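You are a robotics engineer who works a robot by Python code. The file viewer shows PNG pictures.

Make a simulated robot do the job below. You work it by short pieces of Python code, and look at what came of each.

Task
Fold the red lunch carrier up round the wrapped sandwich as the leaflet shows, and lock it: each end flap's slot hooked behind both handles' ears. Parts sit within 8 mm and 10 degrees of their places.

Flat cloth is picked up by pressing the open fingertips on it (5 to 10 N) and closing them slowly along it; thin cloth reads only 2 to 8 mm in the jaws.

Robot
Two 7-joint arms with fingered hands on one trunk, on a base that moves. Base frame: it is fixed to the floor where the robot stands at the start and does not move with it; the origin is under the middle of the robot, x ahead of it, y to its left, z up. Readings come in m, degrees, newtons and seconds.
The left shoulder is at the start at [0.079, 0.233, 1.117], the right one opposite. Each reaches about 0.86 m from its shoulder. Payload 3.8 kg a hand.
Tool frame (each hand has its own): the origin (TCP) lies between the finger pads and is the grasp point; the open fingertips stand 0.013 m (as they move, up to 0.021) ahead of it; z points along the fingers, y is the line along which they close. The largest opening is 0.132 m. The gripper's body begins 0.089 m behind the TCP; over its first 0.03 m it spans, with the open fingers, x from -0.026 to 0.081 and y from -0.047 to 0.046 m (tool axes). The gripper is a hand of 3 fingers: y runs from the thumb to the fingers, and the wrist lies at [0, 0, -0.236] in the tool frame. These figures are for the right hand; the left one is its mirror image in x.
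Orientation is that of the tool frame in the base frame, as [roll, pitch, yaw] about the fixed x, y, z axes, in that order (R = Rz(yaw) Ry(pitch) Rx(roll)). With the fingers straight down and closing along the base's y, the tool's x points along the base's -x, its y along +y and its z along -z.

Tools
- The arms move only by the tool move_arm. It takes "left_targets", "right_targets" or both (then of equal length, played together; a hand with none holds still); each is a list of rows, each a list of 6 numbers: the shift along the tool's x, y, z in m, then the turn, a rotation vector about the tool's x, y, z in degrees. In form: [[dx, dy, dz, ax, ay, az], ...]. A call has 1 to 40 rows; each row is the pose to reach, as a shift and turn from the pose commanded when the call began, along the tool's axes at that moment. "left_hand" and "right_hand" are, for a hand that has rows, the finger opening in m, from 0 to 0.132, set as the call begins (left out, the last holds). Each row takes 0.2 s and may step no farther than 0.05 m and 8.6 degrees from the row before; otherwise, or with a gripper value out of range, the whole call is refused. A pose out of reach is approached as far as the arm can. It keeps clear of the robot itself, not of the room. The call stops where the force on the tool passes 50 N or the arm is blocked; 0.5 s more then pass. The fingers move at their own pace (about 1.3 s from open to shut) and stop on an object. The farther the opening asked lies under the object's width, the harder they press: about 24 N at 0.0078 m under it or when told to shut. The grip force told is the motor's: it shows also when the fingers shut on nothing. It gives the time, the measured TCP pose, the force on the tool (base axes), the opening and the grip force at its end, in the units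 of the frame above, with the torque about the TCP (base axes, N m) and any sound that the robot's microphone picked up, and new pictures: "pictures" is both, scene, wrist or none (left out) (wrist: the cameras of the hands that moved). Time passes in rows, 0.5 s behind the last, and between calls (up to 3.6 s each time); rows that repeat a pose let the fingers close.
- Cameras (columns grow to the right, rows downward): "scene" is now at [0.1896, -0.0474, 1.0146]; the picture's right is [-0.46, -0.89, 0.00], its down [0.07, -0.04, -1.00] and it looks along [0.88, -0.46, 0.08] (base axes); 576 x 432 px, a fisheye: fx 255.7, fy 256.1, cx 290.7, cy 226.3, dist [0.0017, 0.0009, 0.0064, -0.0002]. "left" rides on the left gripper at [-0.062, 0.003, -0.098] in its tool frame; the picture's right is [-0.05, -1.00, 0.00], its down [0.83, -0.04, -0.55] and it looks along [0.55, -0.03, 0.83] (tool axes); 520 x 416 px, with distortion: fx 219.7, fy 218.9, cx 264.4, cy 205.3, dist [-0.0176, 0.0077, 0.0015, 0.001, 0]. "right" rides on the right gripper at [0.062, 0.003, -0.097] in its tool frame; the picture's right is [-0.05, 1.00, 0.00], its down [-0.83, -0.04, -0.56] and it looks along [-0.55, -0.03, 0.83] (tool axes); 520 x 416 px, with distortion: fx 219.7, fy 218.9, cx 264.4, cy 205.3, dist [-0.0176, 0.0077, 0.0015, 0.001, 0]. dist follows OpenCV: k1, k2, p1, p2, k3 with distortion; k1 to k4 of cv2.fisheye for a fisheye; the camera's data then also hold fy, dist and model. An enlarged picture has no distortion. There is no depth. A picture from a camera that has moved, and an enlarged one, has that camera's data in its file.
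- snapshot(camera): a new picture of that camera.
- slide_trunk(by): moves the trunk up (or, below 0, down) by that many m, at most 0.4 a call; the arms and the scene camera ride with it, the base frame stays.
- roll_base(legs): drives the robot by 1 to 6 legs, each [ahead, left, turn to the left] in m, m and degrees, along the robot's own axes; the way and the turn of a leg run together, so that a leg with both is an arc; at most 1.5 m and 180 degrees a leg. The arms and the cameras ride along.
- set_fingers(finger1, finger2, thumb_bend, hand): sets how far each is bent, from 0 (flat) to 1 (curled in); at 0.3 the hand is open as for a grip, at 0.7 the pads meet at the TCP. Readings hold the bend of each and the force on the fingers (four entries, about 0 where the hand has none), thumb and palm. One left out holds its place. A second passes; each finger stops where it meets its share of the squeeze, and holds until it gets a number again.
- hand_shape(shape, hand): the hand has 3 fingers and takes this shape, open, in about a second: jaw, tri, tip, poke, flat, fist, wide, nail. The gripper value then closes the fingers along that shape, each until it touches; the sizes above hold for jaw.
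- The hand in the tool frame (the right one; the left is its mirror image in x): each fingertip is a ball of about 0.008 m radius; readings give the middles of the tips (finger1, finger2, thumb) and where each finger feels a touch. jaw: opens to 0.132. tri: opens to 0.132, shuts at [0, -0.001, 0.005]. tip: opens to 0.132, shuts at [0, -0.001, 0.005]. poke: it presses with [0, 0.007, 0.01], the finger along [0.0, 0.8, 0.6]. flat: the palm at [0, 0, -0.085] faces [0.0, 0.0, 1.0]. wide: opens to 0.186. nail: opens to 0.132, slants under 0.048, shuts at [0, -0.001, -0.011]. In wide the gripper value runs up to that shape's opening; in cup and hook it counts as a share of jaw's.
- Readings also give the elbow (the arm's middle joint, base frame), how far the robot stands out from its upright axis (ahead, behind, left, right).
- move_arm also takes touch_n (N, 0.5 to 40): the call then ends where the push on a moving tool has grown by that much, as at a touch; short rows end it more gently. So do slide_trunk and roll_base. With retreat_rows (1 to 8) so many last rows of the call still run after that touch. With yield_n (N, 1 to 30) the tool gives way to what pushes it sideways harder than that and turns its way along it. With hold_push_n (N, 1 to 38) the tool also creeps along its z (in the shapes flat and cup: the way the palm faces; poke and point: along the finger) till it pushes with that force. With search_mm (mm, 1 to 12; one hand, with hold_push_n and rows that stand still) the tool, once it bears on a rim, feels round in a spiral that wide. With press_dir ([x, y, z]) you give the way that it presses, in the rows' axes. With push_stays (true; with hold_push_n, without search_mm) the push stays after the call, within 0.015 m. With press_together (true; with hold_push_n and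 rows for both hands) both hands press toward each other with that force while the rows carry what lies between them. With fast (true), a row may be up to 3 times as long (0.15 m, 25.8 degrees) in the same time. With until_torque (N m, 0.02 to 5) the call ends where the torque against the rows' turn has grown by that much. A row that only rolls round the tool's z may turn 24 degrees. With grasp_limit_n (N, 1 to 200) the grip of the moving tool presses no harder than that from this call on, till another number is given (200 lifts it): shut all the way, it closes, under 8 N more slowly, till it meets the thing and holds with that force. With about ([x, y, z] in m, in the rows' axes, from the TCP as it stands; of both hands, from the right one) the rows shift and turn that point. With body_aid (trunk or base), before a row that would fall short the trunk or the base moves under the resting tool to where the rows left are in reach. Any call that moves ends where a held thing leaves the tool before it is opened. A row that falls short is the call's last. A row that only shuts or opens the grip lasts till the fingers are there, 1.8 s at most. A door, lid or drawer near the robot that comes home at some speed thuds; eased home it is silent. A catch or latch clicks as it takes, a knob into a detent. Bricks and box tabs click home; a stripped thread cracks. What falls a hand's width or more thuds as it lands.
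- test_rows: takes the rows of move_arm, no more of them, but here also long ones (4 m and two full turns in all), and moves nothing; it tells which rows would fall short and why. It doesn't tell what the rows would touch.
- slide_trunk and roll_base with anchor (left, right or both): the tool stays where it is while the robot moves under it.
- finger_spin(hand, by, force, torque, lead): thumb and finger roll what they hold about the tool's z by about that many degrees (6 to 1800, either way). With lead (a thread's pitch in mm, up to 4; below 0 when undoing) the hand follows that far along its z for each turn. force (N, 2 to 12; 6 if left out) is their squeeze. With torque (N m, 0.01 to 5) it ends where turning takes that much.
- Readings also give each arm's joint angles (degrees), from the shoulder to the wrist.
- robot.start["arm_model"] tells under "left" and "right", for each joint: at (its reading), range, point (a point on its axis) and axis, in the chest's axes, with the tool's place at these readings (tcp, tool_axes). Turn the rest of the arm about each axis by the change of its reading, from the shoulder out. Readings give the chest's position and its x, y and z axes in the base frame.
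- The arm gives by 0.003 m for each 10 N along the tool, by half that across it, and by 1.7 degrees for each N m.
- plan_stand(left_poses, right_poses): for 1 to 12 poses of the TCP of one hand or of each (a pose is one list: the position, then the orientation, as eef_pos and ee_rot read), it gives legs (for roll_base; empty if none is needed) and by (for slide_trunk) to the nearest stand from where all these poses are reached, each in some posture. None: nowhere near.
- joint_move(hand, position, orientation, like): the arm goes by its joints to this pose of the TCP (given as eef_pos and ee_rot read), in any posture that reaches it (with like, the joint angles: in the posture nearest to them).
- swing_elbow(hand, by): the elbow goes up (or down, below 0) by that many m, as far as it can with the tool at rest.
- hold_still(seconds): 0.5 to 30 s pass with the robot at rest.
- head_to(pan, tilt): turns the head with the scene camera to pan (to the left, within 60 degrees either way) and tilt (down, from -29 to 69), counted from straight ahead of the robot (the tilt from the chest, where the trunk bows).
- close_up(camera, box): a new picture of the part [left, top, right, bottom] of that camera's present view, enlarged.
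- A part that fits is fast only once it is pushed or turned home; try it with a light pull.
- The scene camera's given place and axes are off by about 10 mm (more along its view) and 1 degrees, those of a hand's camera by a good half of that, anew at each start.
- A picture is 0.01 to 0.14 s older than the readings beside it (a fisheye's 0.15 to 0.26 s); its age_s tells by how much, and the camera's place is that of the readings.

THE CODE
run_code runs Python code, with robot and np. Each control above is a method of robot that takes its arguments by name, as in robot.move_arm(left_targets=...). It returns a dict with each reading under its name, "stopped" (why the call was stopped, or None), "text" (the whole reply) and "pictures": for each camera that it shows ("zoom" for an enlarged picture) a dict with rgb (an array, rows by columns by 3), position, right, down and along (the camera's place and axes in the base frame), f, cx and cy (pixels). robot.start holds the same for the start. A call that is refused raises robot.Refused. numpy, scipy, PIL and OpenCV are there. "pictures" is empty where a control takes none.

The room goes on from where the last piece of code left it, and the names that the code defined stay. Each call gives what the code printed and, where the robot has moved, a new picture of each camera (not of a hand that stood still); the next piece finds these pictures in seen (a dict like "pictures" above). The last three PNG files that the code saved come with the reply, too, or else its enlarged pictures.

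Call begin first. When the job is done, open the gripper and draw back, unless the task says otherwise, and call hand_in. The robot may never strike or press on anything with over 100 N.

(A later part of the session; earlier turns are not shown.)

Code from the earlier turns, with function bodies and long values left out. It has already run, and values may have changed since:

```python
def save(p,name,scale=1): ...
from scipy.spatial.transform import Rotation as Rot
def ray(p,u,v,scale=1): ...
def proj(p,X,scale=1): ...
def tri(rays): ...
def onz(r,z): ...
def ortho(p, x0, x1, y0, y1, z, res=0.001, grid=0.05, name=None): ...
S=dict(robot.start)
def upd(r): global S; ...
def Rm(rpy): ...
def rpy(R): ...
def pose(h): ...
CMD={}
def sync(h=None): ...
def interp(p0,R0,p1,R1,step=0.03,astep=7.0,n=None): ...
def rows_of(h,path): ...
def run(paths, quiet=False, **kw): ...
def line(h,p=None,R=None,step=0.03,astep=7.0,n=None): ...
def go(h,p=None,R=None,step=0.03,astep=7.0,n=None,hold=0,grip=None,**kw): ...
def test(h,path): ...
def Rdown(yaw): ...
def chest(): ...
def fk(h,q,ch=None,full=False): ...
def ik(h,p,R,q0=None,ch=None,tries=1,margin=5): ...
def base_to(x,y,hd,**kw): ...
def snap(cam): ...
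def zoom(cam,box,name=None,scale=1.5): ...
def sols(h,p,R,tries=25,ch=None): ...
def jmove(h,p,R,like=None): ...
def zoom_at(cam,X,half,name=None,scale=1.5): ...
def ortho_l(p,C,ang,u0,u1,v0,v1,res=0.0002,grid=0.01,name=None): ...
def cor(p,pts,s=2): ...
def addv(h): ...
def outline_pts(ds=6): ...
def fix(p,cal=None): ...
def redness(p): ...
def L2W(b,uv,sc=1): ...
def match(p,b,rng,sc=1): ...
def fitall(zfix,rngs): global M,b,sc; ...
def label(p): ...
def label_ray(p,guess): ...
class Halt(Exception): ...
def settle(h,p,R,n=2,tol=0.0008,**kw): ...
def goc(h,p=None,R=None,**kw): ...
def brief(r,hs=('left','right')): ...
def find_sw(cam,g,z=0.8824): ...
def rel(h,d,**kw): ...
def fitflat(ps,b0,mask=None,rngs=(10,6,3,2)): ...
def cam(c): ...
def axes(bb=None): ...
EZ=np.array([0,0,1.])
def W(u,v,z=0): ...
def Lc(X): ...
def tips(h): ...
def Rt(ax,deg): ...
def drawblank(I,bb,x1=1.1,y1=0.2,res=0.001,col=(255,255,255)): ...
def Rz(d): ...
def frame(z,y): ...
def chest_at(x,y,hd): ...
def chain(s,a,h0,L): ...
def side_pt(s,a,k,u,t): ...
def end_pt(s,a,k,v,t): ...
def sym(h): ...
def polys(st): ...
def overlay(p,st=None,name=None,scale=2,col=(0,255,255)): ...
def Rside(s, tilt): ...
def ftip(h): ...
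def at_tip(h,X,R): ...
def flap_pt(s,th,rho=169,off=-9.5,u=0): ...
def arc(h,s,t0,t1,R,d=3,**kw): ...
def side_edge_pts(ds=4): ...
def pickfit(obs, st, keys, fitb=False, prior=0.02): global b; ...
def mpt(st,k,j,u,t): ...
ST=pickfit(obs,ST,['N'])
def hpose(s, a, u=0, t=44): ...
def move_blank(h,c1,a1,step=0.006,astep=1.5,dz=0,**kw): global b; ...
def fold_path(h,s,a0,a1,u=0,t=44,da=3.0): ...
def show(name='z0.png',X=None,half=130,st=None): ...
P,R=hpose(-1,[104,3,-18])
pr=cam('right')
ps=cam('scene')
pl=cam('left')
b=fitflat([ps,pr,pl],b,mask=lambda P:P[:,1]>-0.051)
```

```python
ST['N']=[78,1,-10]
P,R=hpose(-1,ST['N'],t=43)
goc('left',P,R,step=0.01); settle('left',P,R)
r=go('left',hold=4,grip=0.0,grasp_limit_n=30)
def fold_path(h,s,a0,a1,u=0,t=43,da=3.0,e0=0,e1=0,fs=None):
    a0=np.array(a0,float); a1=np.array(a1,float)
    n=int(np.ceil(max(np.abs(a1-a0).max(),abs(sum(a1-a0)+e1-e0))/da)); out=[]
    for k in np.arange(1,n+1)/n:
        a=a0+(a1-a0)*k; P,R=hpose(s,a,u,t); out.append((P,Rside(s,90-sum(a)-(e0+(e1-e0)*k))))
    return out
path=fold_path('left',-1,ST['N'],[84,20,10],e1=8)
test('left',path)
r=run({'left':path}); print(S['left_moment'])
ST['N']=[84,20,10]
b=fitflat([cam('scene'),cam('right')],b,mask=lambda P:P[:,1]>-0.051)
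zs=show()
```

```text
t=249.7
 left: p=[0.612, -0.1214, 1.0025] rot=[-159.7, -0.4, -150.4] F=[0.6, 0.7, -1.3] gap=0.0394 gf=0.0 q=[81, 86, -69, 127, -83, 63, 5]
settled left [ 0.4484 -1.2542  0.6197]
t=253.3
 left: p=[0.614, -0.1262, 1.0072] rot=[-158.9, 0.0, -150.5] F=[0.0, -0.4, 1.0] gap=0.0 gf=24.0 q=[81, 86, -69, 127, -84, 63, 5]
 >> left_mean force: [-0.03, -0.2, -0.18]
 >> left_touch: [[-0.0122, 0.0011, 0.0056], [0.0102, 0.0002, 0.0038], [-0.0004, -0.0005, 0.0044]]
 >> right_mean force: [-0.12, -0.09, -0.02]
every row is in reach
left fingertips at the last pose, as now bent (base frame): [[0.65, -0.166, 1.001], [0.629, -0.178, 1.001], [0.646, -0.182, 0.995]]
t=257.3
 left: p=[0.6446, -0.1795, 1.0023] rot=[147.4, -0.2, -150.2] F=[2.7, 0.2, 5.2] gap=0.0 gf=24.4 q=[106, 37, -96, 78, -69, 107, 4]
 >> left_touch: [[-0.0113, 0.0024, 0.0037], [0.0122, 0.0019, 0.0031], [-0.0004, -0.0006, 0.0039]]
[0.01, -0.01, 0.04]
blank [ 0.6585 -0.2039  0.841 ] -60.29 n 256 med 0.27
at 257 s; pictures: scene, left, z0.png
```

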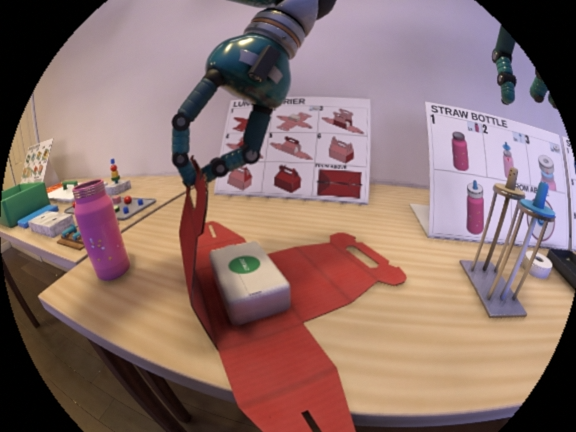

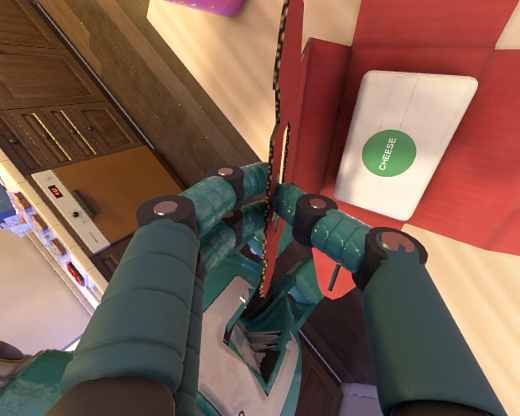

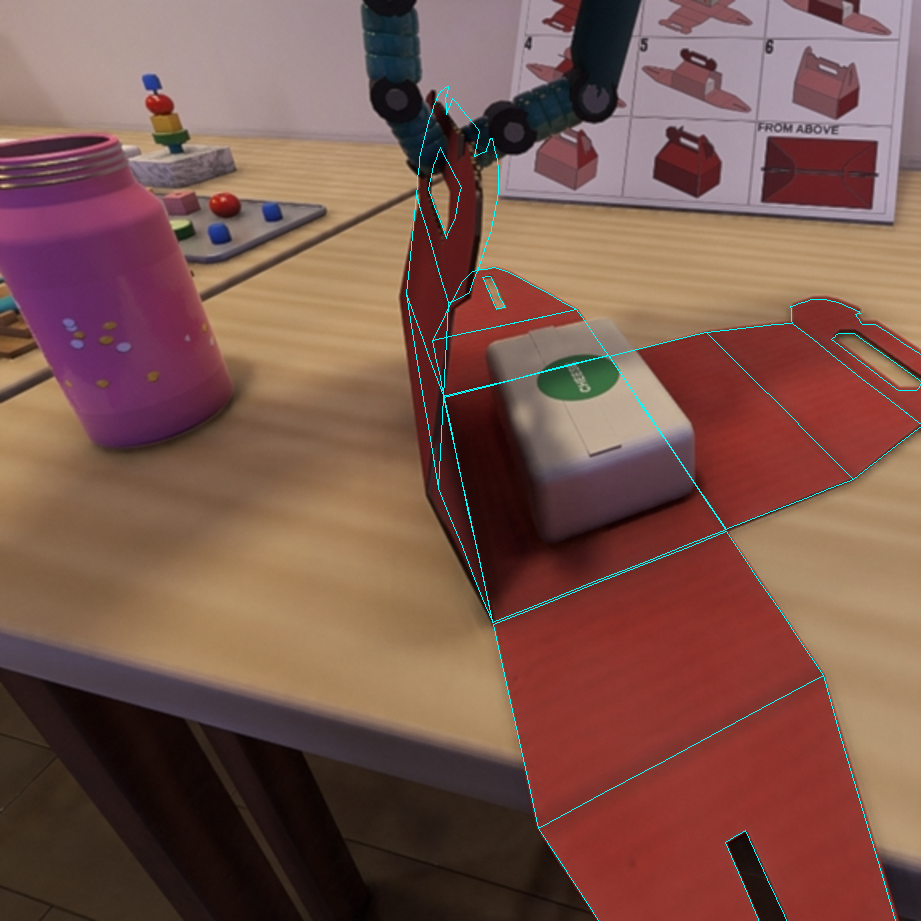

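```python
path=fold_path('left',-1,[82,26,-6],[74,78,-2],e0=20,e1=-23,da=2.5)
test('left',path)
r=run({'left':path[:len(path)//2]}); print(S['left_moment'])
ST['N']=[78,51,-4]; zs=show('z0.png')
```

```text
every row is in reach
left fingertips at the last pose, as now bent (base frame): [[0.672, -0.205, 0.951], [0.651, -0.217, 0.951], [0.667, -0.221, 0.945]]
t=259.6
 left: p=[0.6565, -0.1979, 0.9858] rot=[144.7, -0.2, -150.2] F=[1.6, -0.2, 3.3] gap=0.0 gf=23.7 q=[108, 29, -104, 68, -65, 105, 0]
 >> left_touch: [[-0.012, 0.0017, 0.0046], [0.0121, 0.0009, 0.0042], [-0.0003, -0.0015, 0.0034]]
[0.06, 0.02, 0.02]
at 260 s; pictures: scene, left, z0.png
```

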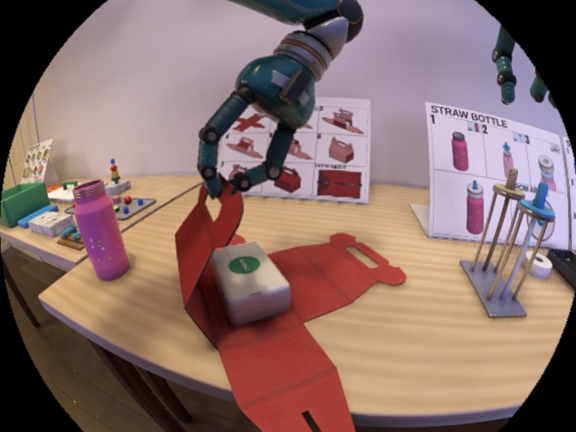

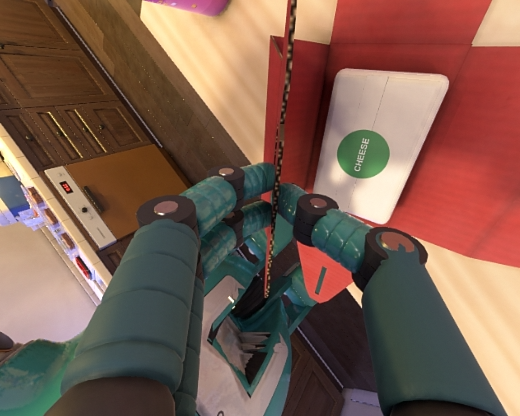

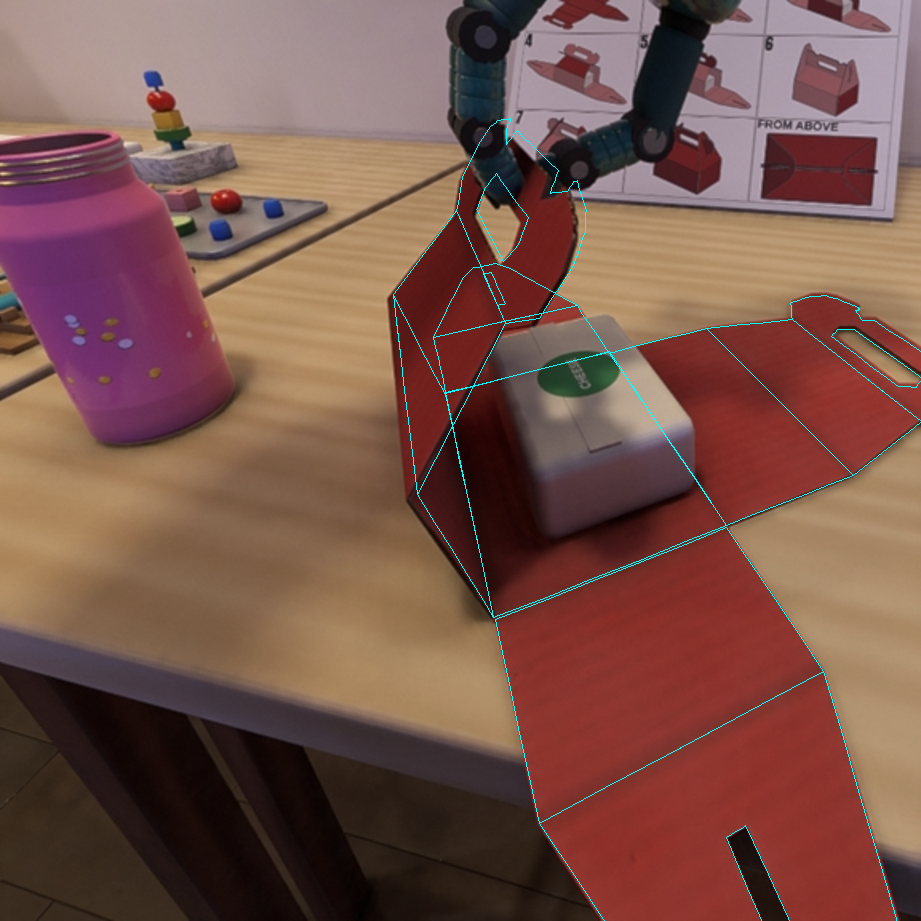

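```python
r=run({'left':fold_path('left',-1,[78,51,-4],[77,20,-7],e0=0,e1=0,da=2.5)})
r=go('left',hold=4,grip=0.05)
P,R=hpose(-1,[77,20,-7],t=100); goc('left',P,R,step=0.015)
pr=cam('right'); ps=cam('scene'); pl=cam('left')
b=fitflat([ps,pr,pl],b,mask=lambda P:P[:,1]>-0.051)
ST['N']=[77,20,-7]; zs=show('z0.png')
```

```text
t=263.0
 left: p=[0.6282, -0.1506, 1.0058] rot=[179.5, -0.3, -150.4] F=[-0.1, -0.3, 0.2] gap=0.0 gf=24.0 q=[108, 66, -96, 111, -74, 76, 8]
 >> left_touch: [[-0.0117, 0.0007, 0.0052], [0.0124, 0.0005, 0.005], [0.0006, -0.0006, 0.0037]]
t=265.1
 left: p=[0.6281, -0.1505, 1.0056] rot=[179.6, -0.3, -150.4] F=[-0.3, 0.0, 0.3] gap=0.05 gf=0.1 q=[108, 66, -96, 111, -74, 75, 8]
 >> left_mean force: [-0.11, -0.02, 0.22]
 >> right_mean force: [0.0, -0.03, -0.09]
t=266.3
 left: p=[0.6277, -0.1519, 1.0614] rot=[179.6, -0.3, -150.4] F=[1.0, 0.8, 0.0] gap=0.05 gf=0.0 q=[114, 68, -94, 109, -68, 81, 6]
blank [ 0.6571 -0.2038  0.841 ] -60.86 n 401 med 0.26
at 266 s; pictures: scene, left, z0.png
```

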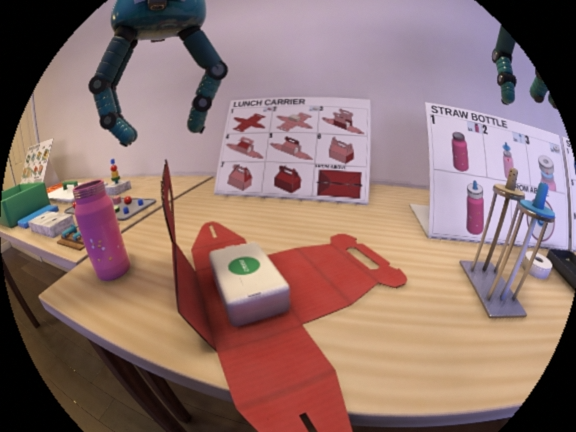

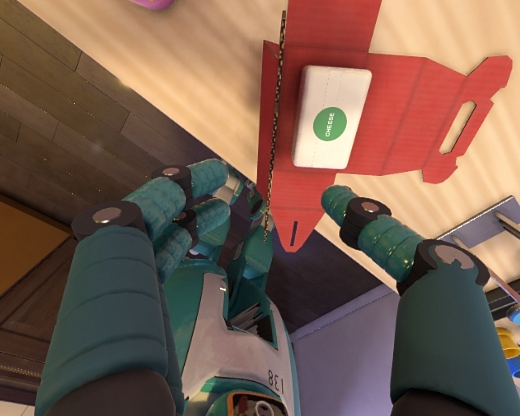

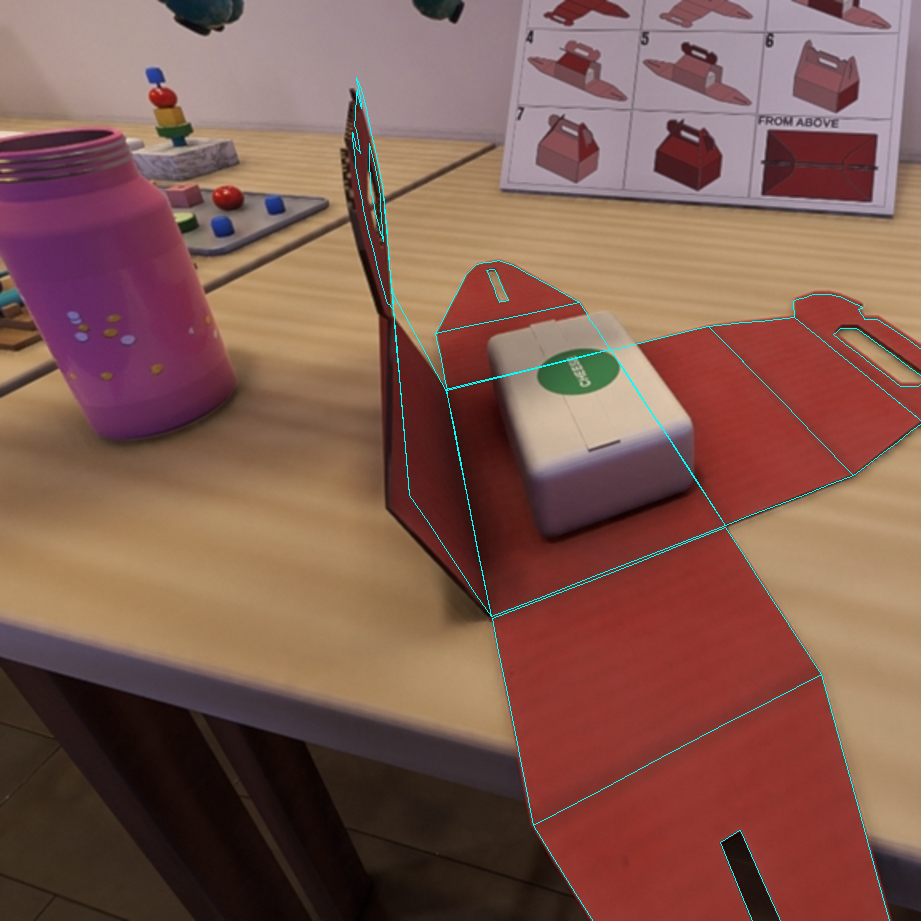

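```python
ST['N']=[71,32,-14]
RLp=Rside(-1,0)@Rt('x',-0.8)
goc('left',W(60,-30,240),RLp)
goc('left',W(165,0,200),RLp,grip=0.042)
goc('left',W(165,0,40),RLp,step=0.025); print(S['left_elbow'])
r=go('left',W(165,0,5),RLp,step=0.003,touch_n=3)
print(Lc(tips('left')))
assert r['stopped'] and Lc(pose('left')[0])[2]<19
r=go('left',hold=6,hold_push_n=12,push_stays=True)
RR=Rside(1,0)
goc('right',[0.66,-0.43,1.13])
goc('right',[0.70,-0.41,1.12],Rdown(145),astep=8)
goc('right',W(0,219.5,200),RR,astep=8)
r=upd(robot.hand_shape(shape='nail',hand='right'))
goc('right',W(0,219.5,60),RR,grip=0.030,step=0.02); print(S['right_elbow'],S['right_fingertips'])
```

```text
t=267.5
 left: p=[0.694, -0.1463, 1.0765] rot=[178.7, -0.4, -150.8] F=[0.6, -0.5, 0.5] gap=0.05 gf=0.1 q=[112, 61, -94, 91, -67, 86, -6]
t=268.8
 left: p=[0.7995, -0.1197, 1.0343] rot=[178.8, -0.4, -150.9] F=[0.0, 0.3, 0.3] gap=0.0419 gf=0.1 q=[105, 49, -94, 59, -69, 87, -26]
t=270.7
 left: p=[0.7991, -0.1208, 0.874] rot=[178.8, -0.4, -150.9] F=[-0.3, 0.4, -0.6] gap=0.0419 gf=0.1 q=[92, 44, -98, 58, -74, 72, -25]
[0.5579, 0.0199, 1.201]
t=272.8 STOPPED=stopped in row 8 (left hand): the force on the tool changed by as much as was asked; the commanded pose now li
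 left: p=[0.7973, -0.1207, 0.8577] rot=[178.8, -0.4, -150.9] F=[0.7, -0.5, 0.1] gap=0.0421 gf=0.0 q=[90, 43, -98, 58, -74, 70, -25]
[[174.3548 -32.72    12.2143]
 [151.2511 -31.8472  11.8568]
 [162.516   26.1942  12.7628]]
t=274.7
 left: p=[0.801, -0.1219, 0.857] rot=[179.6, -0.2, -151.0] F=[-0.8, -0.7, 10.8] gap=0.0403 gf=0.1 q=[90, 43, -98, 58, -74, 69, -25]
 >> left_mean force: [-0.89, -0.37, 10.56]
 >> left_still pressing with: 12
 >> left_touch: [-, -, [-0.0009, -0.0322, 0.014]]
 >> right_mean force: [-0.03, -0.17, -0.04]
t=276.9
 right: p=[0.6617, -0.4288, 1.1289] rot=[179.6, 0.1, -101.4] F=[-0.6, -0.2, -0.5] gap=0.0576 gf=0.1 q=[117, 48, -86, 82, -64, 92, 63]
 >> left_still pressing with: 12
 >> left_touch: [[-0.0124, 0.0291, 0.0141], -, [-0.0001, -0.0329, 0.0142]]
t=279.3
 right: p=[0.7023, -0.4112, 1.122] rot=[-179.8, 0.2, -35.0] F=[-0.5, -1.1, -0.1] gap=0.0576 gf=0.1 q=[112, 39, -79, 69, -71, 96, -7]
 >> left_still pressing with: 12
 >> left_touch: [[-0.0122, 0.0285, 0.0136], -, [-0.0012, -0.0333, 0.0139]]
t=281.8
 right: p=[0.7649, -0.3953, 1.0417] rot=[180.0, -0.1, 29.1] F=[0.0, 0.3, 0.3] gap=0.0576 gf=0.1 q=[105, 25, -79, 47, -80, 93, -82]
 >> left_still pressing with: 12
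 >> left_touch: [[-0.0118, 0.0292, 0.0152], -, [-0.0016, -0.0335, 0.0136]]
t=285.5
 right: p=[0.7639, -0.3943, 0.8997] rot=[180.0, -0.1, 29.1] F=[1.2, 0.0, 0.0] gap=0.0305 gf=0.0 q=[93, 22, -83, 48, -85, 81, -81]
 >> left_still pressing with: 12
 >> left_touch: [-, [0.0108, 0.0288, 0.0148], [-0.0006, -0.0334, 0.014]]
[0.517, -0.5538, 1.1796] [[0.0122, 0.0233, -0.0112], [-0.0118, 0.0235, -0.0118], [-0.0002, -0.0244, -0.0122]]
at 286 s; pictures: scene, right, left
```

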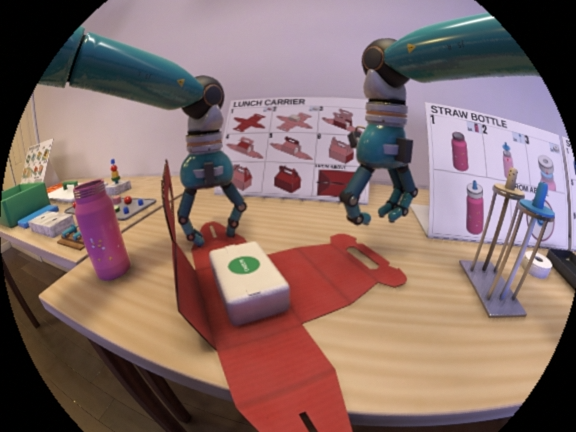

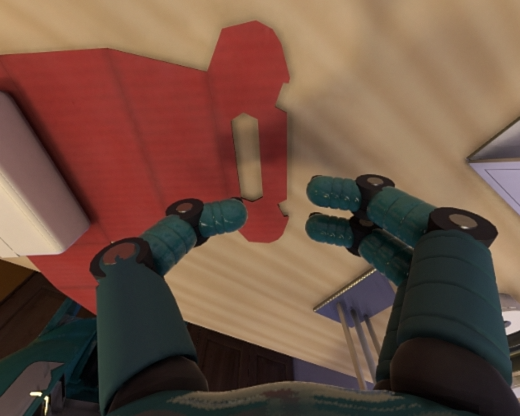

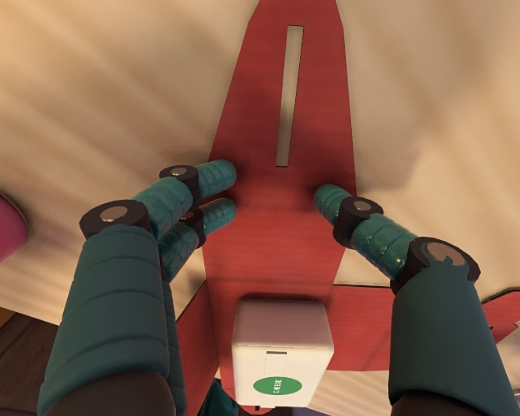

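```python
pr=cam('right'); b1=fitflat([pr],b,mask=lambda P:P[:,1]>0.06,rngs=(5,3,2)); print(b1-b)
b=b1; RR=Rside(1,0)
goc('right',W(0,220.5,10),RR,grip=0.026,step=0.015,hold=3); settle('right',W(0,220.5,10),RR)
r=go('right',CMD['right'][0]+[0,0,-0.02],step=0.002,touch_n=2)
print(Lc(tips('right')))
r=go('right',hold=5,hold_push_n=3); print(Lc(tips('right')),S['right_finger forces'])
zs=zoom_at('scene',W(0,220,10),40,'z0.png'); zr=zoom_at('right',W(0,220,5),100,'z1.png')
```

```text
blank [ 0.658  -0.2025  0.841 ] -60.85 n 57 med 0.25
[0.0009 0.0013 0.     0.0001]
t=287.1
 right: p=[0.7654, -0.3938, 0.8506] rot=[180.0, -0.1, 29.1] F=[0.5, -0.6, -0.2] gap=0.0256 gf=0.0 q=[89, 18, -84, 42, -87, 77, -84]
 >> left_mean force: [-1.3, 0.89, 11.0]
 >> left_still pressing with: 12
 >> left_touch: [-, [0.0114, 0.0277, 0.0136], [-0.0013, -0.0335, 0.014]]
 >> right_mean force: [-0.13, 0.25, -0.08]
settled right [ 0.6164 -0.1897  0.    ]
t=290.5 STOPPED=stopped in row 10 (right hand): the force on the tool changed by as much as was asked; the commanded pose now 
 right: p=[0.7668, -0.3965, 0.8382] rot=[180.0, -0.1, 29.1] F=[-0.4, -0.6, 0.1] gap=0.0261 gf=0.0 q=[88, 17, -84, 40, -87, 76, -85]
 >> left_still pressing with: 12
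 >> left_touch: [[-0.0117, 0.0254, 0.0138], -, [0.0, -0.0312, 0.0127]]
[[ 12.0248 242.8129   7.9201]
 [-11.6754 243.5936   7.6787]
 [  0.4579 200.6035   8.6998]]
t=292.2
 right: p=[0.7664, -0.3955, 0.8373] rot=[180.0, -0.1, 29.1] F=[-0.4, 0.2, 4.3] gap=0.0265 gf=0.0 q=[88, 17, -84, 40, -87, 76, -85]
 >> left_mean force: [-0.1, -1.07, 11.89]
 >> left_still pressing with: 12
 >> left_touch: [[-0.0124, 0.0259, 0.0148], -, [-0.0009, -0.0309, 0.0129]]
 >> right_mean force: [0.14, 0.27, 2.3]
 >> right_touch: [[0.0117, 0.0176, -0.0029], [-0.0122, 0.0164, -0.0029], [-0.0005, -0.0216, -0.0033]]
[[ 12.1625 241.7447   7.0201]
 [-11.5377 242.5254   6.7787]
 [  0.5956 199.5353   7.7998]] [0.9, 2.4, 0.0, 0.0, 1.2, 0.0]
at 292 s; pictures: scene, right, z0.png, z1.png
```

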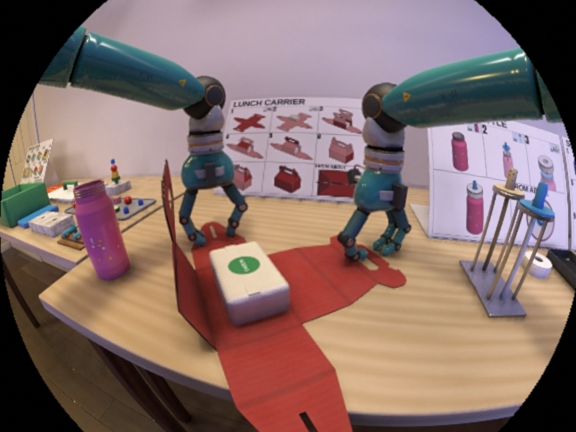

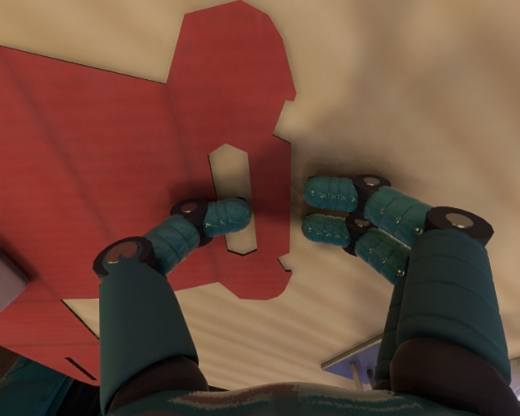

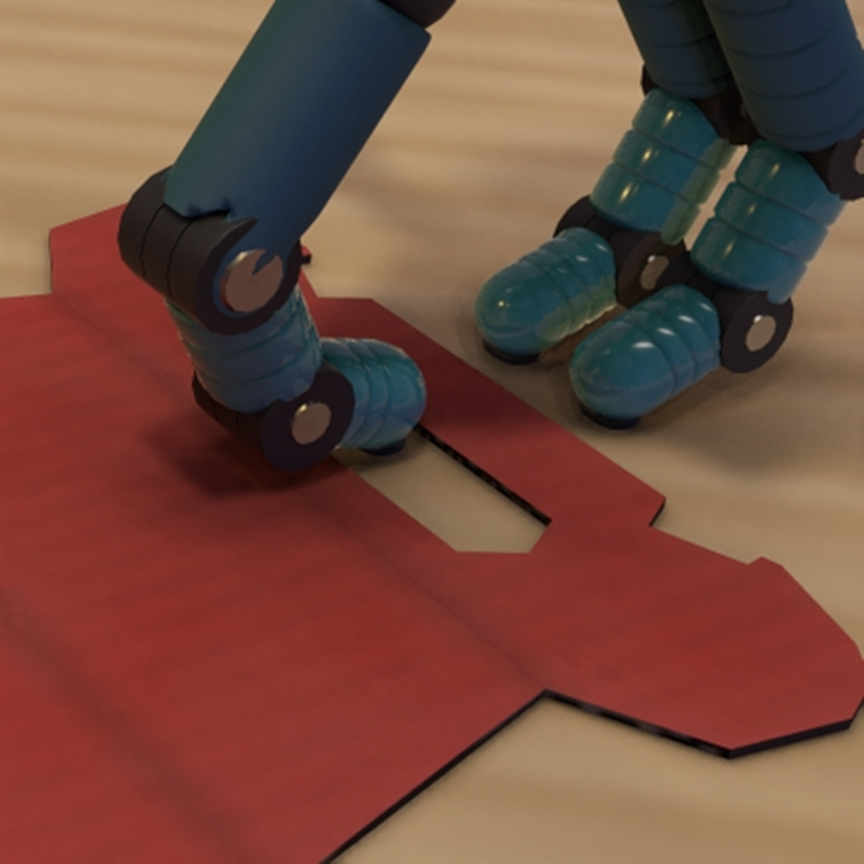

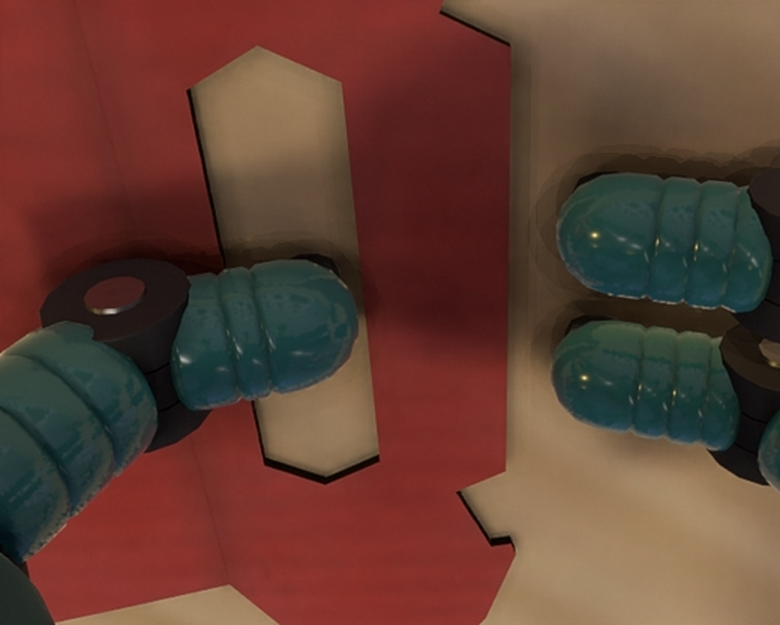

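```python
r=go('right',hold=8,grip=0.0,grasp_limit_n=5,hold_push_n=3); print(Lc(tips('right')),S['right_finger forces'])
zs=zoom_at('scene',W(0,220,10),40,'z0.png')
def rot_about(h,s,t0,t1,k=1.0,d=2.0,hinge=None):
    # carry the TCP round the wall hinge of flap s, turning the tool by the share k
    p0,R0=CMD[h]; eu,ev=axes(); c=W(0,s*50,-0.75) if hinge is None else hinge; ax=np.cross(s*ev,EZ)
    n=int(np.ceil(abs(t1-t0)/d)); out=[]
    for t in np.linspace(0,t1-t0,n+1)[1:]:
        out.append((c+Rot.from_rotvec(ax*np.radians(t)).as_matrix()@(p0-c),Rot.from_rotvec(ax*np.radians(t*k)).as_matrix()@R0))
    return out
r=run({'right':rot_about('right',1,0,6,k=0.7,d=1.5)}); print(Lc(tips('right')),S['right_finger forces'])
zs=zoom_at('scene',W(0,220,20),40,'z1.png')
```

```text
t=294.2
 right: p=[0.7654, -0.3963, 0.836] rot=[179.9, 0.0, 29.1] F=[-0.8, -2.2, 4.4] gap=0.0115 gf=5.8 q=[88, 17, -84, 40, -87, 76, -85]
 >> left_mean force: [0.3, -0.9, 11.33]
 >> left_still pressing with: 12
 >> left_touch: [[-0.0118, 0.0258, 0.0147], [0.0123, 0.0268, 0.0145], [0.0003, -0.0308, 0.0142]]
 >> right_mean force: [0.1, -0.71, 3.45]
 >> right_touch: [[0.0102, 0.0068, -0.003], [-0.0128, 0.0075, -0.0036], [0.0012, -0.0148, -0.0028]]
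[[ 12.2248 233.8388   5.7215]
 [-12.9751 233.7178   5.9213]
 [ -0.6504 203.4264   6.7684]] [3.6, 3.3, 0.0, 0.1, 5.6, 0.1]
t=295.4
 right: p=[0.7672, -0.3973, 0.8555] rot=[175.9, -0.1, 29.1] F=[-0.8, -3.1, -0.4] gap=0.0106 gf=4.6 q=[90, 18, -86, 45, -89, 77, -80]
 >> left_still pressing with: 12
 >> left_touch: [[-0.0114, 0.0257, 0.0143], [0.012, 0.0275, 0.0138], [-0.0004, -0.0302, 0.0143]]
 >> right_touch: [[0.0101, 0.0061, -0.0032], [-0.0138, 0.0062, -0.0025], [0.0026, -0.0141, -0.0028]]
[[ 12.5913 234.8533  25.4747]
 [-11.5071 234.4847  24.7058]
 [  0.4192 203.039   24.3767]] [3.2, 2.6, 0.0, 0.1, 4.0, 0.0]
at 295 s; pictures: scene, right, z0.png, z1.png
```

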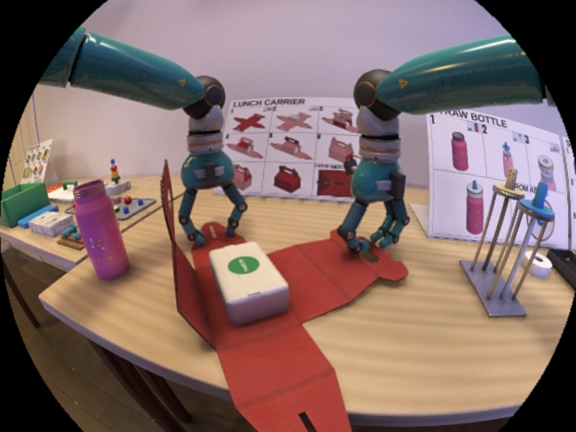

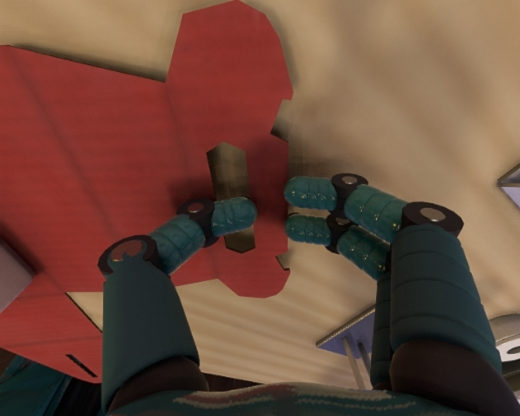

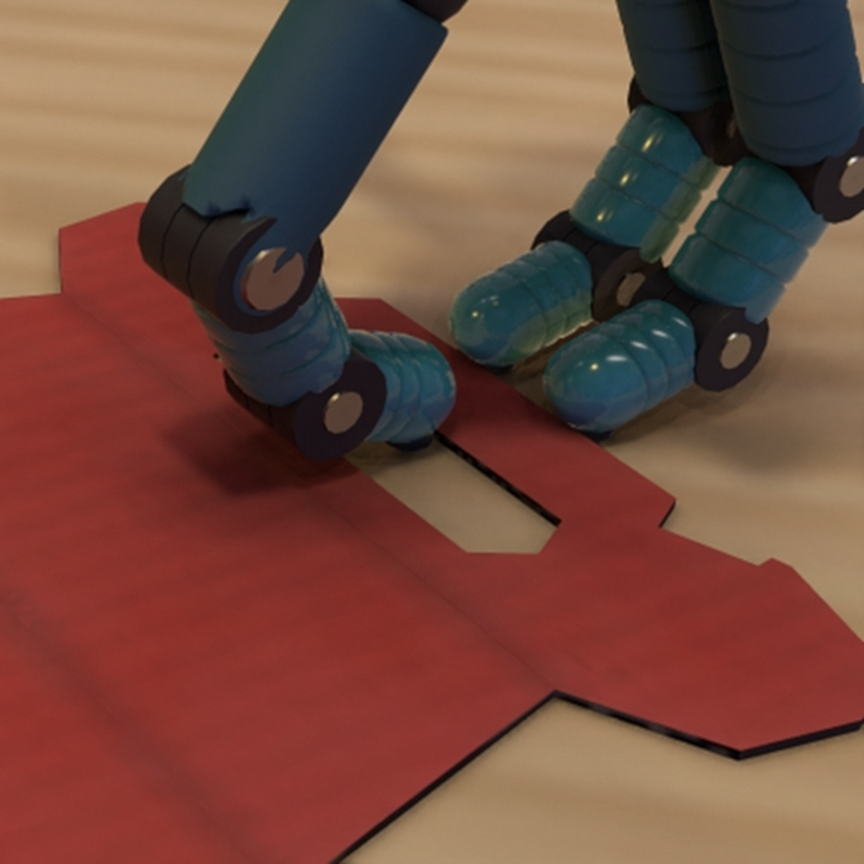

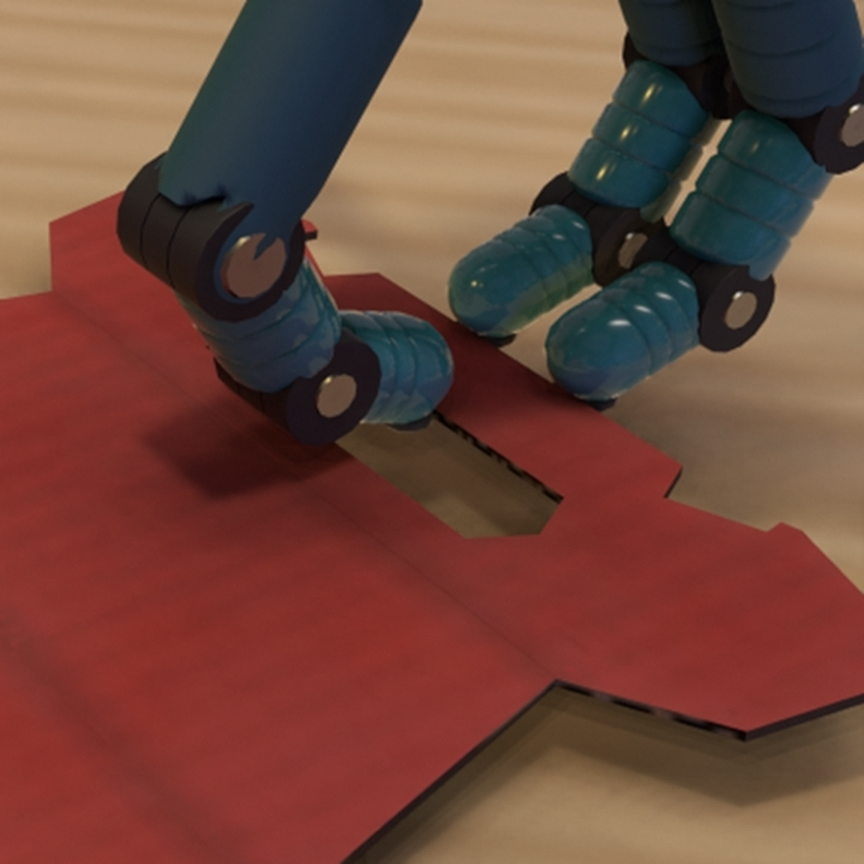

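```python
path=rot_about('right',1,6,58,k=0.75,d=2.0)
test('right',path)
r=run({'right':path[:12]},grasp_limit_n=10,right_hand=0.0); print(Lc(tips('right')),S['right_finger forces'])
ST['F']=[30,0,-6]
zs=show('z0.png',X=W(0,90,60))
```

```text
every row is in reach
right fingertips at the last pose, as now bent (base frame): [[0.74, -0.325, 0.999], [0.719, -0.337, 0.999], [0.718, -0.31, 0.978]]
t=298.2
 right: p=[0.7554, -0.3788, 0.9232] rot=[157.3, -0.1, 29.1] F=[0.5, -2.2, -0.9] gap=0.0096 gf=10.2 q=[101, 17, -93, 58, -97, 85, -62]
 >> left_still pressing with: 12
 >> left_touch: [[-0.0125, 0.0265, 0.0135], [0.0117, 0.0283, 0.014], [0.0006, -0.0309, 0.0124]]
 >> right_touch: [[0.0104, 0.0059, -0.0031], [-0.0123, 0.0054, -0.0025], [0.001, -0.0145, -0.0018]]
[[ 11.1948 206.859   96.644 ]
 [-12.807  208.4312  96.9428]
 [ -0.8624 179.0422  85.0993]] [6.0, 5.1, 0.1, 0.0, 8.9, 0.0]
at 298 s; pictures: scene, right, z0.png
```

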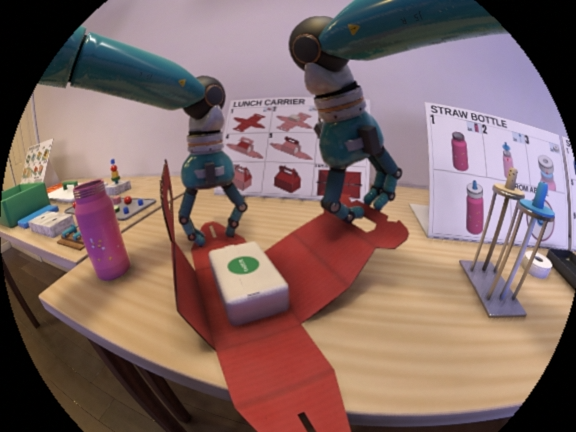

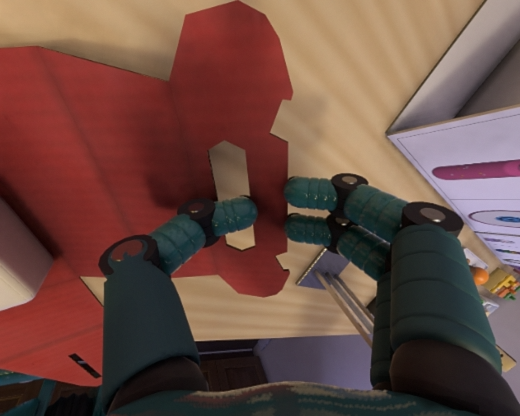

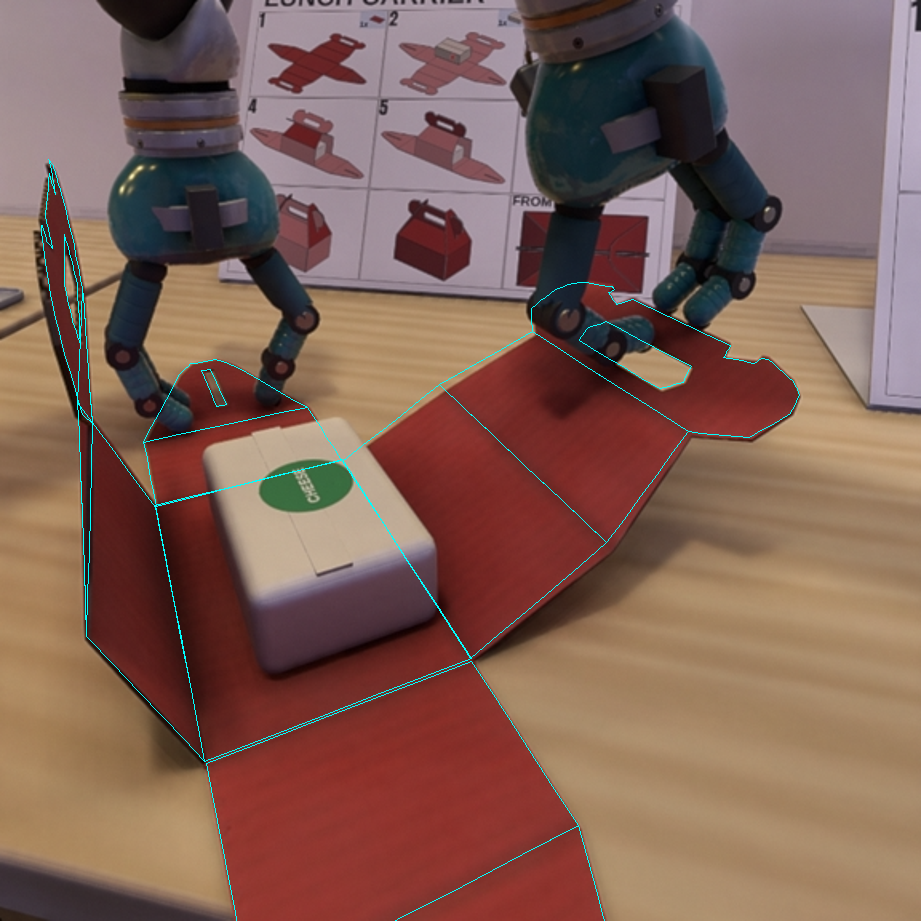

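```python
path=rot_about('right',1,30,62,k=0.65,d=2.0)
test('right',path)
r=run({'right':path}); print(Lc(tips('right')),S['right_finger forces'])
if not r['stopped']:
    r=run({'right':rot_about('right',1,62,28,k=0.55,d=2.5)})
    r=go('right',hold=4,grip=0.026)
    p,R=CMD['right']; goc('right',p-R[:,2]*0.04,step=0.012)
    ST['F']=[27,0,-6]
    zs=show('z0.png',X=W(0,90,60))
```

```text
every row is in reach
right fingertips at the last pose, as now bent (base frame): [[0.735, -0.315, 1.005], [0.714, -0.327, 1.006], [0.713, -0.301, 0.985]]
t=300.5 STOPPED=stopped in row 10 (right hand): the held thing left the tool; the commanded pose is now the measured one
 right: p=[0.7408, -0.3503, 0.9655] rot=[146.3, 0.0, 29.1] F=[0.5, 0.4, 0.9] gap=0.0 gf=4.2 q=[107, 11, -95, 60, -99, 93, -55]
 >> left_still pressing with: 12
 >> left_touch: [[-0.0114, 0.0252, 0.0132], [0.0127, 0.0279, 0.0137], [-0.0001, -0.031, 0.0128]]
[[ 11.8546 168.7321 136.315 ]
 [-12.5442 167.2975 137.1745]
 [  0.6653 155.5777 129.3512]] [0.0, 0.1, 0.0, 0.1, 0.1, 0.0]
at 301 s; pictures: scene, right
```

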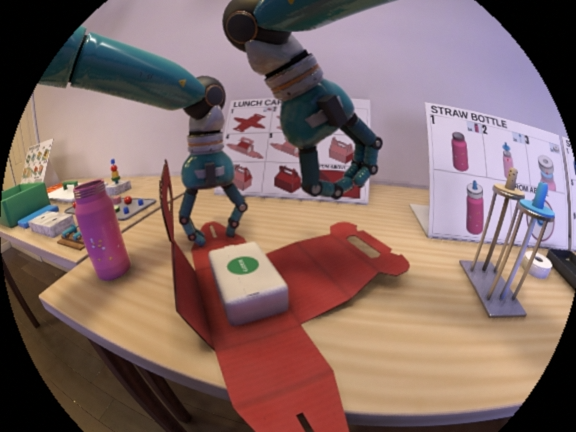

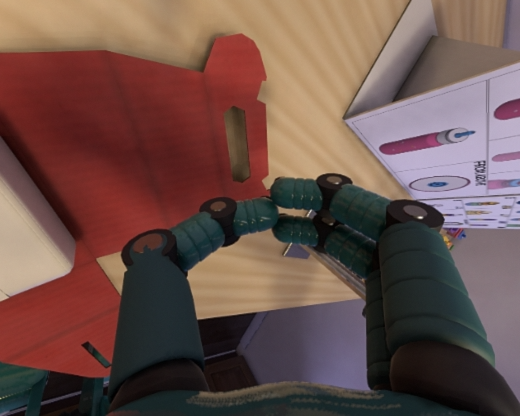

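```python
pr=cam('right'); zs=zoom_at('scene',W(0,170,20),60)
ST['F']=[9,2,-2]
overlay(zs,name='z0.png',scale=1.6); overlay(pr,name='z1.png',scale=2)
```

```text
at 301 s; pictures: z0.png, z1.png
```

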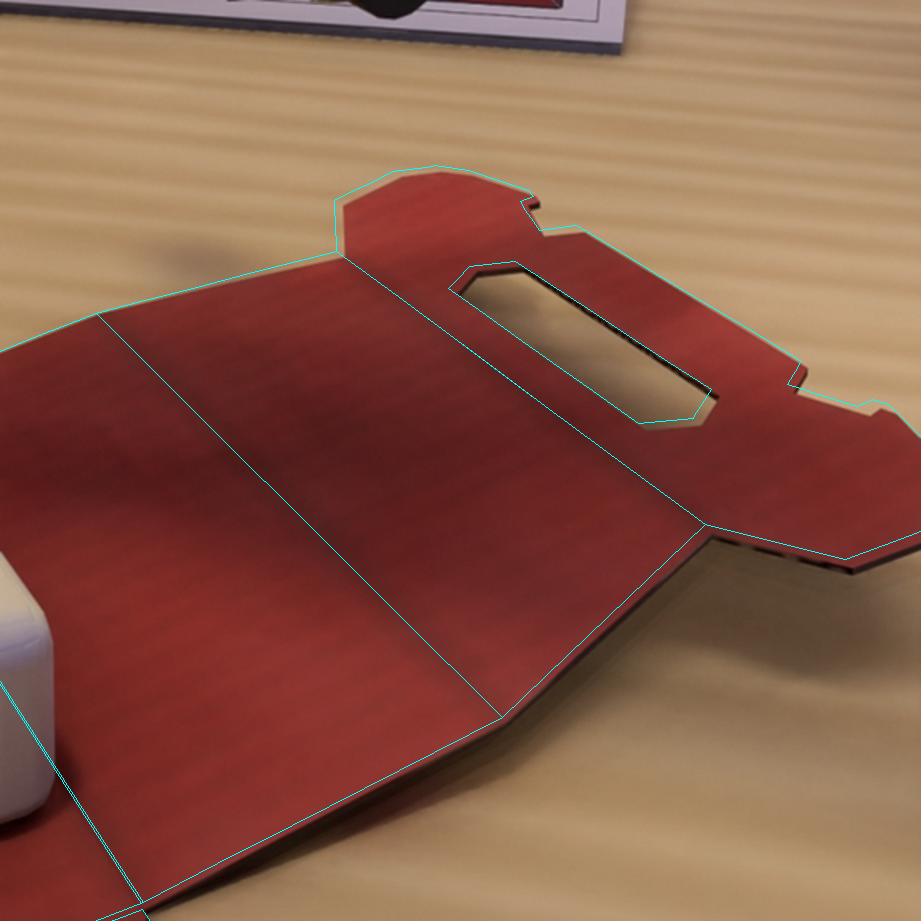

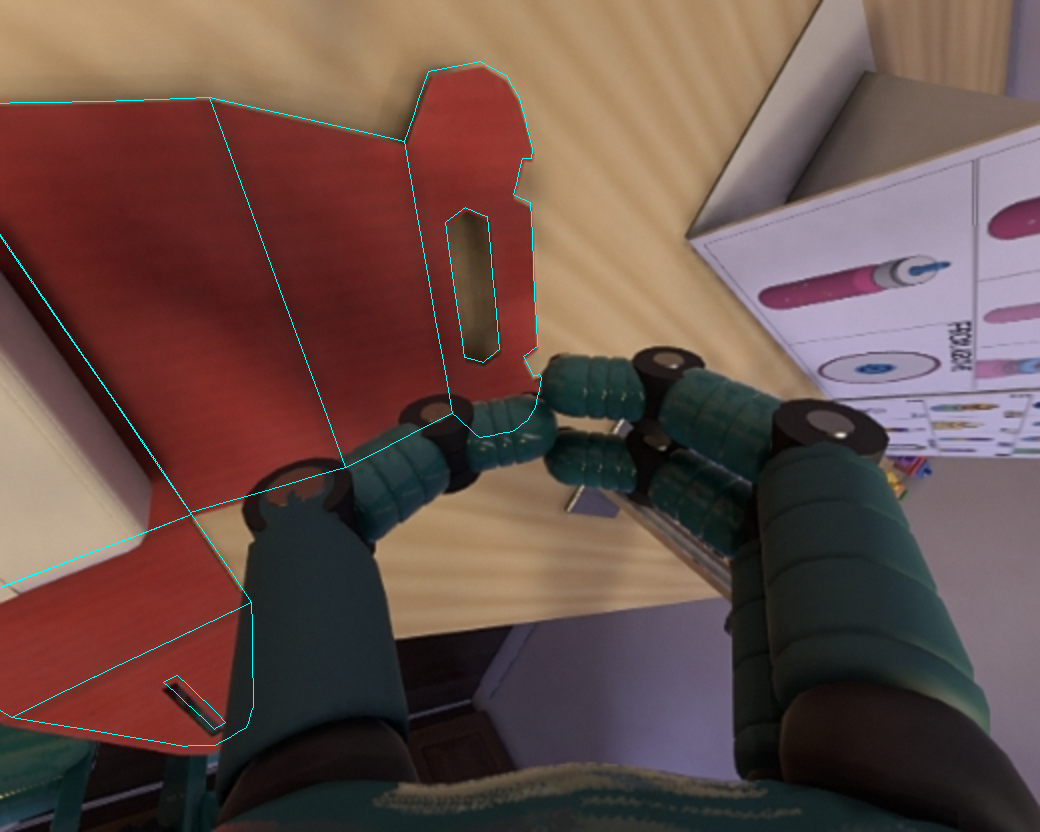

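```python
ST['F']=[9,1,-1]; sync('right')
RR=Rside(1,8)
goc('right',W(-5,200,130),RR,step=0.015,astep=5)
r=upd(robot.hand_shape(shape='jaw',hand='right'))
r=upd(robot.set_fingers(finger1=0.7,finger2=0.7,thumb_bend=0.0,hand='right')); print(S['right_fingertips'])
eu,ev=axes()
RR=Rot.from_rotvec(-ev*np.radians(5)).as_matrix()@Rside(1,8); print(RR[:,2]@eu)
P=at_tip('right',W(-8,248,14),RR)
print(ik('right',P,RR)[0])
test('right',line('right',at_tip('right',W(-8,248,70),RR),RR)+interp(at_tip('right',W(-8,248,70),RR),RR,P,RR))
```

```text
t=302.8
 right: p=[0.7513, -0.3789, 0.9704] rot=[-171.7, -0.3, 29.2] F=[0.4, -0.4, 0.4] gap=0.0 gf=10.4 q=[97, 26, -77, 50, -78, 87, -82]
 >> left_still pressing with: 12
 >> left_touch: [[-0.0122, 0.0258, 0.0142], [0.012, 0.0288, 0.0137], [0.0, -0.0313, 0.0133]]
[[0.0114, 0.0478, 0.0125], [-0.0118, 0.0458, 0.0122], [-0.0007, -0.0962, -0.0079]]
-0.08630754905046059
(np.float64(4.8805994946660554e-06), array([ 90.5528,  13.9457, -79.97  ,  30.8368, -79.945 ,  85.5552, -91.4591]))
every row is in reach
right fingertips at the last pose, as now bent (base frame): [[0.783, -0.418, 0.854], [0.761, -0.428, 0.857], [0.707, -0.301, 0.895]]
at 305 s; pictures: scene, right
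```

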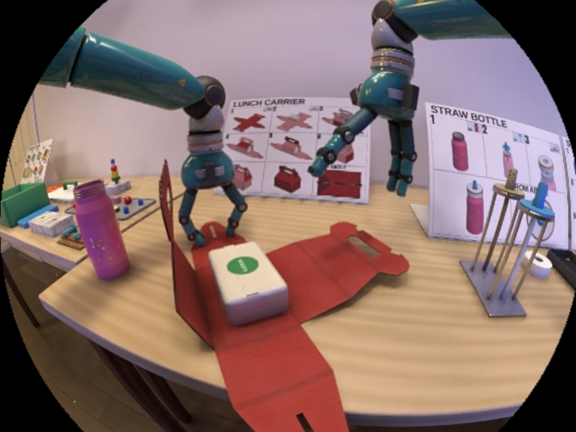

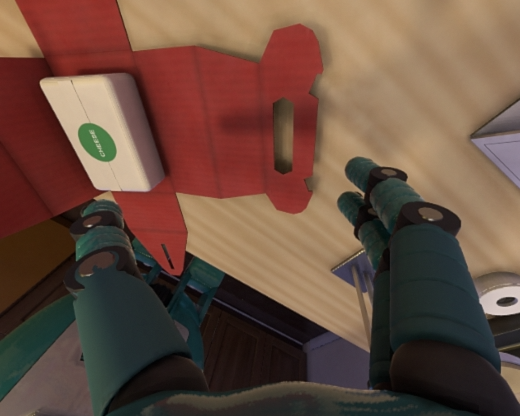

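```python
RR=Rside(1,9)
r=go('right',R=RR,hold=1,grasp_limit_n=30)
r=upd(robot.set_fingers(finger1=0.7,finger2=0.7,thumb_bend=0.0,hand='right')); print(S['right_fingertips'])
r=upd(robot.hold_still(seconds=1)); print(S['right_fingertips'])
assert ftip('right')[1]<0.015
goc('right',at_tip('right',W(-8,246,70),RR),RR,step=0.02)
goc('right',at_tip('right',W(-8,246,13),RR),RR,step=0.01,touch_n=2.5); print(Lc(tips('right')))
zs=zoom_at('scene',W(0,220,20),45,'z0.png')
```

```text
t=306.1
 right: p=[0.7502, -0.3825, 0.9702] rot=[-171.3, -0.3, 29.0] F=[0.8, -0.3, 0.0] gap=0.0938 gf=0.1 q=[96, 26, -76, 50, -78, 87, -82]
 >> left_still pressing with: 12
 >> left_touch: [[-0.0115, 0.0259, 0.0141], [0.0117, 0.0281, 0.014], [-0.0001, -0.0311, 0.0132]]
[[0.0119, 0.0097, 0.0055], [-0.0122, 0.01, 0.0052], [0.0002, -0.0998, -0.0112]]
[[0.0119, 0.0097, 0.0055], [-0.0122, 0.01, 0.0052], [0.0002, -0.0998, -0.0112]]
t=309.3
 right: p=[0.7638, -0.4137, 0.9179] rot=[-171.3, -0.3, 29.0] F=[1.1, 0.2, -0.3] gap=0.096 gf=0.1 q=[92, 25, -78, 43, -79, 84, -89]
 >> left_still pressing with: 12
 >> left_touch: [[-0.0119, 0.0253, 0.0139], [0.0114, 0.0273, 0.0137], [-0.0001, -0.0314, 0.013]]
t=312.0
 right: p=[0.7664, -0.4132, 0.8603] rot=[-171.3, -0.3, 29.0] F=[-0.3, 0.2, -0.5] gap=0.096 gf=0.0 q=[88, 20, -79, 37, -81, 80, -93]
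 >> left_still pressing with: 12
 >> left_touch: [[-0.0117, 0.0263, 0.0133], [0.0106, 0.0279, 0.0138], [-0.0001, -0.0311, 0.0134]]
[[  3.9906 245.5811  12.4585]
 [-20.1112 245.8613  12.5834]
 [ -7.6115 139.837   45.4676]]
at 312 s; pictures: scene, right, z0.png
```

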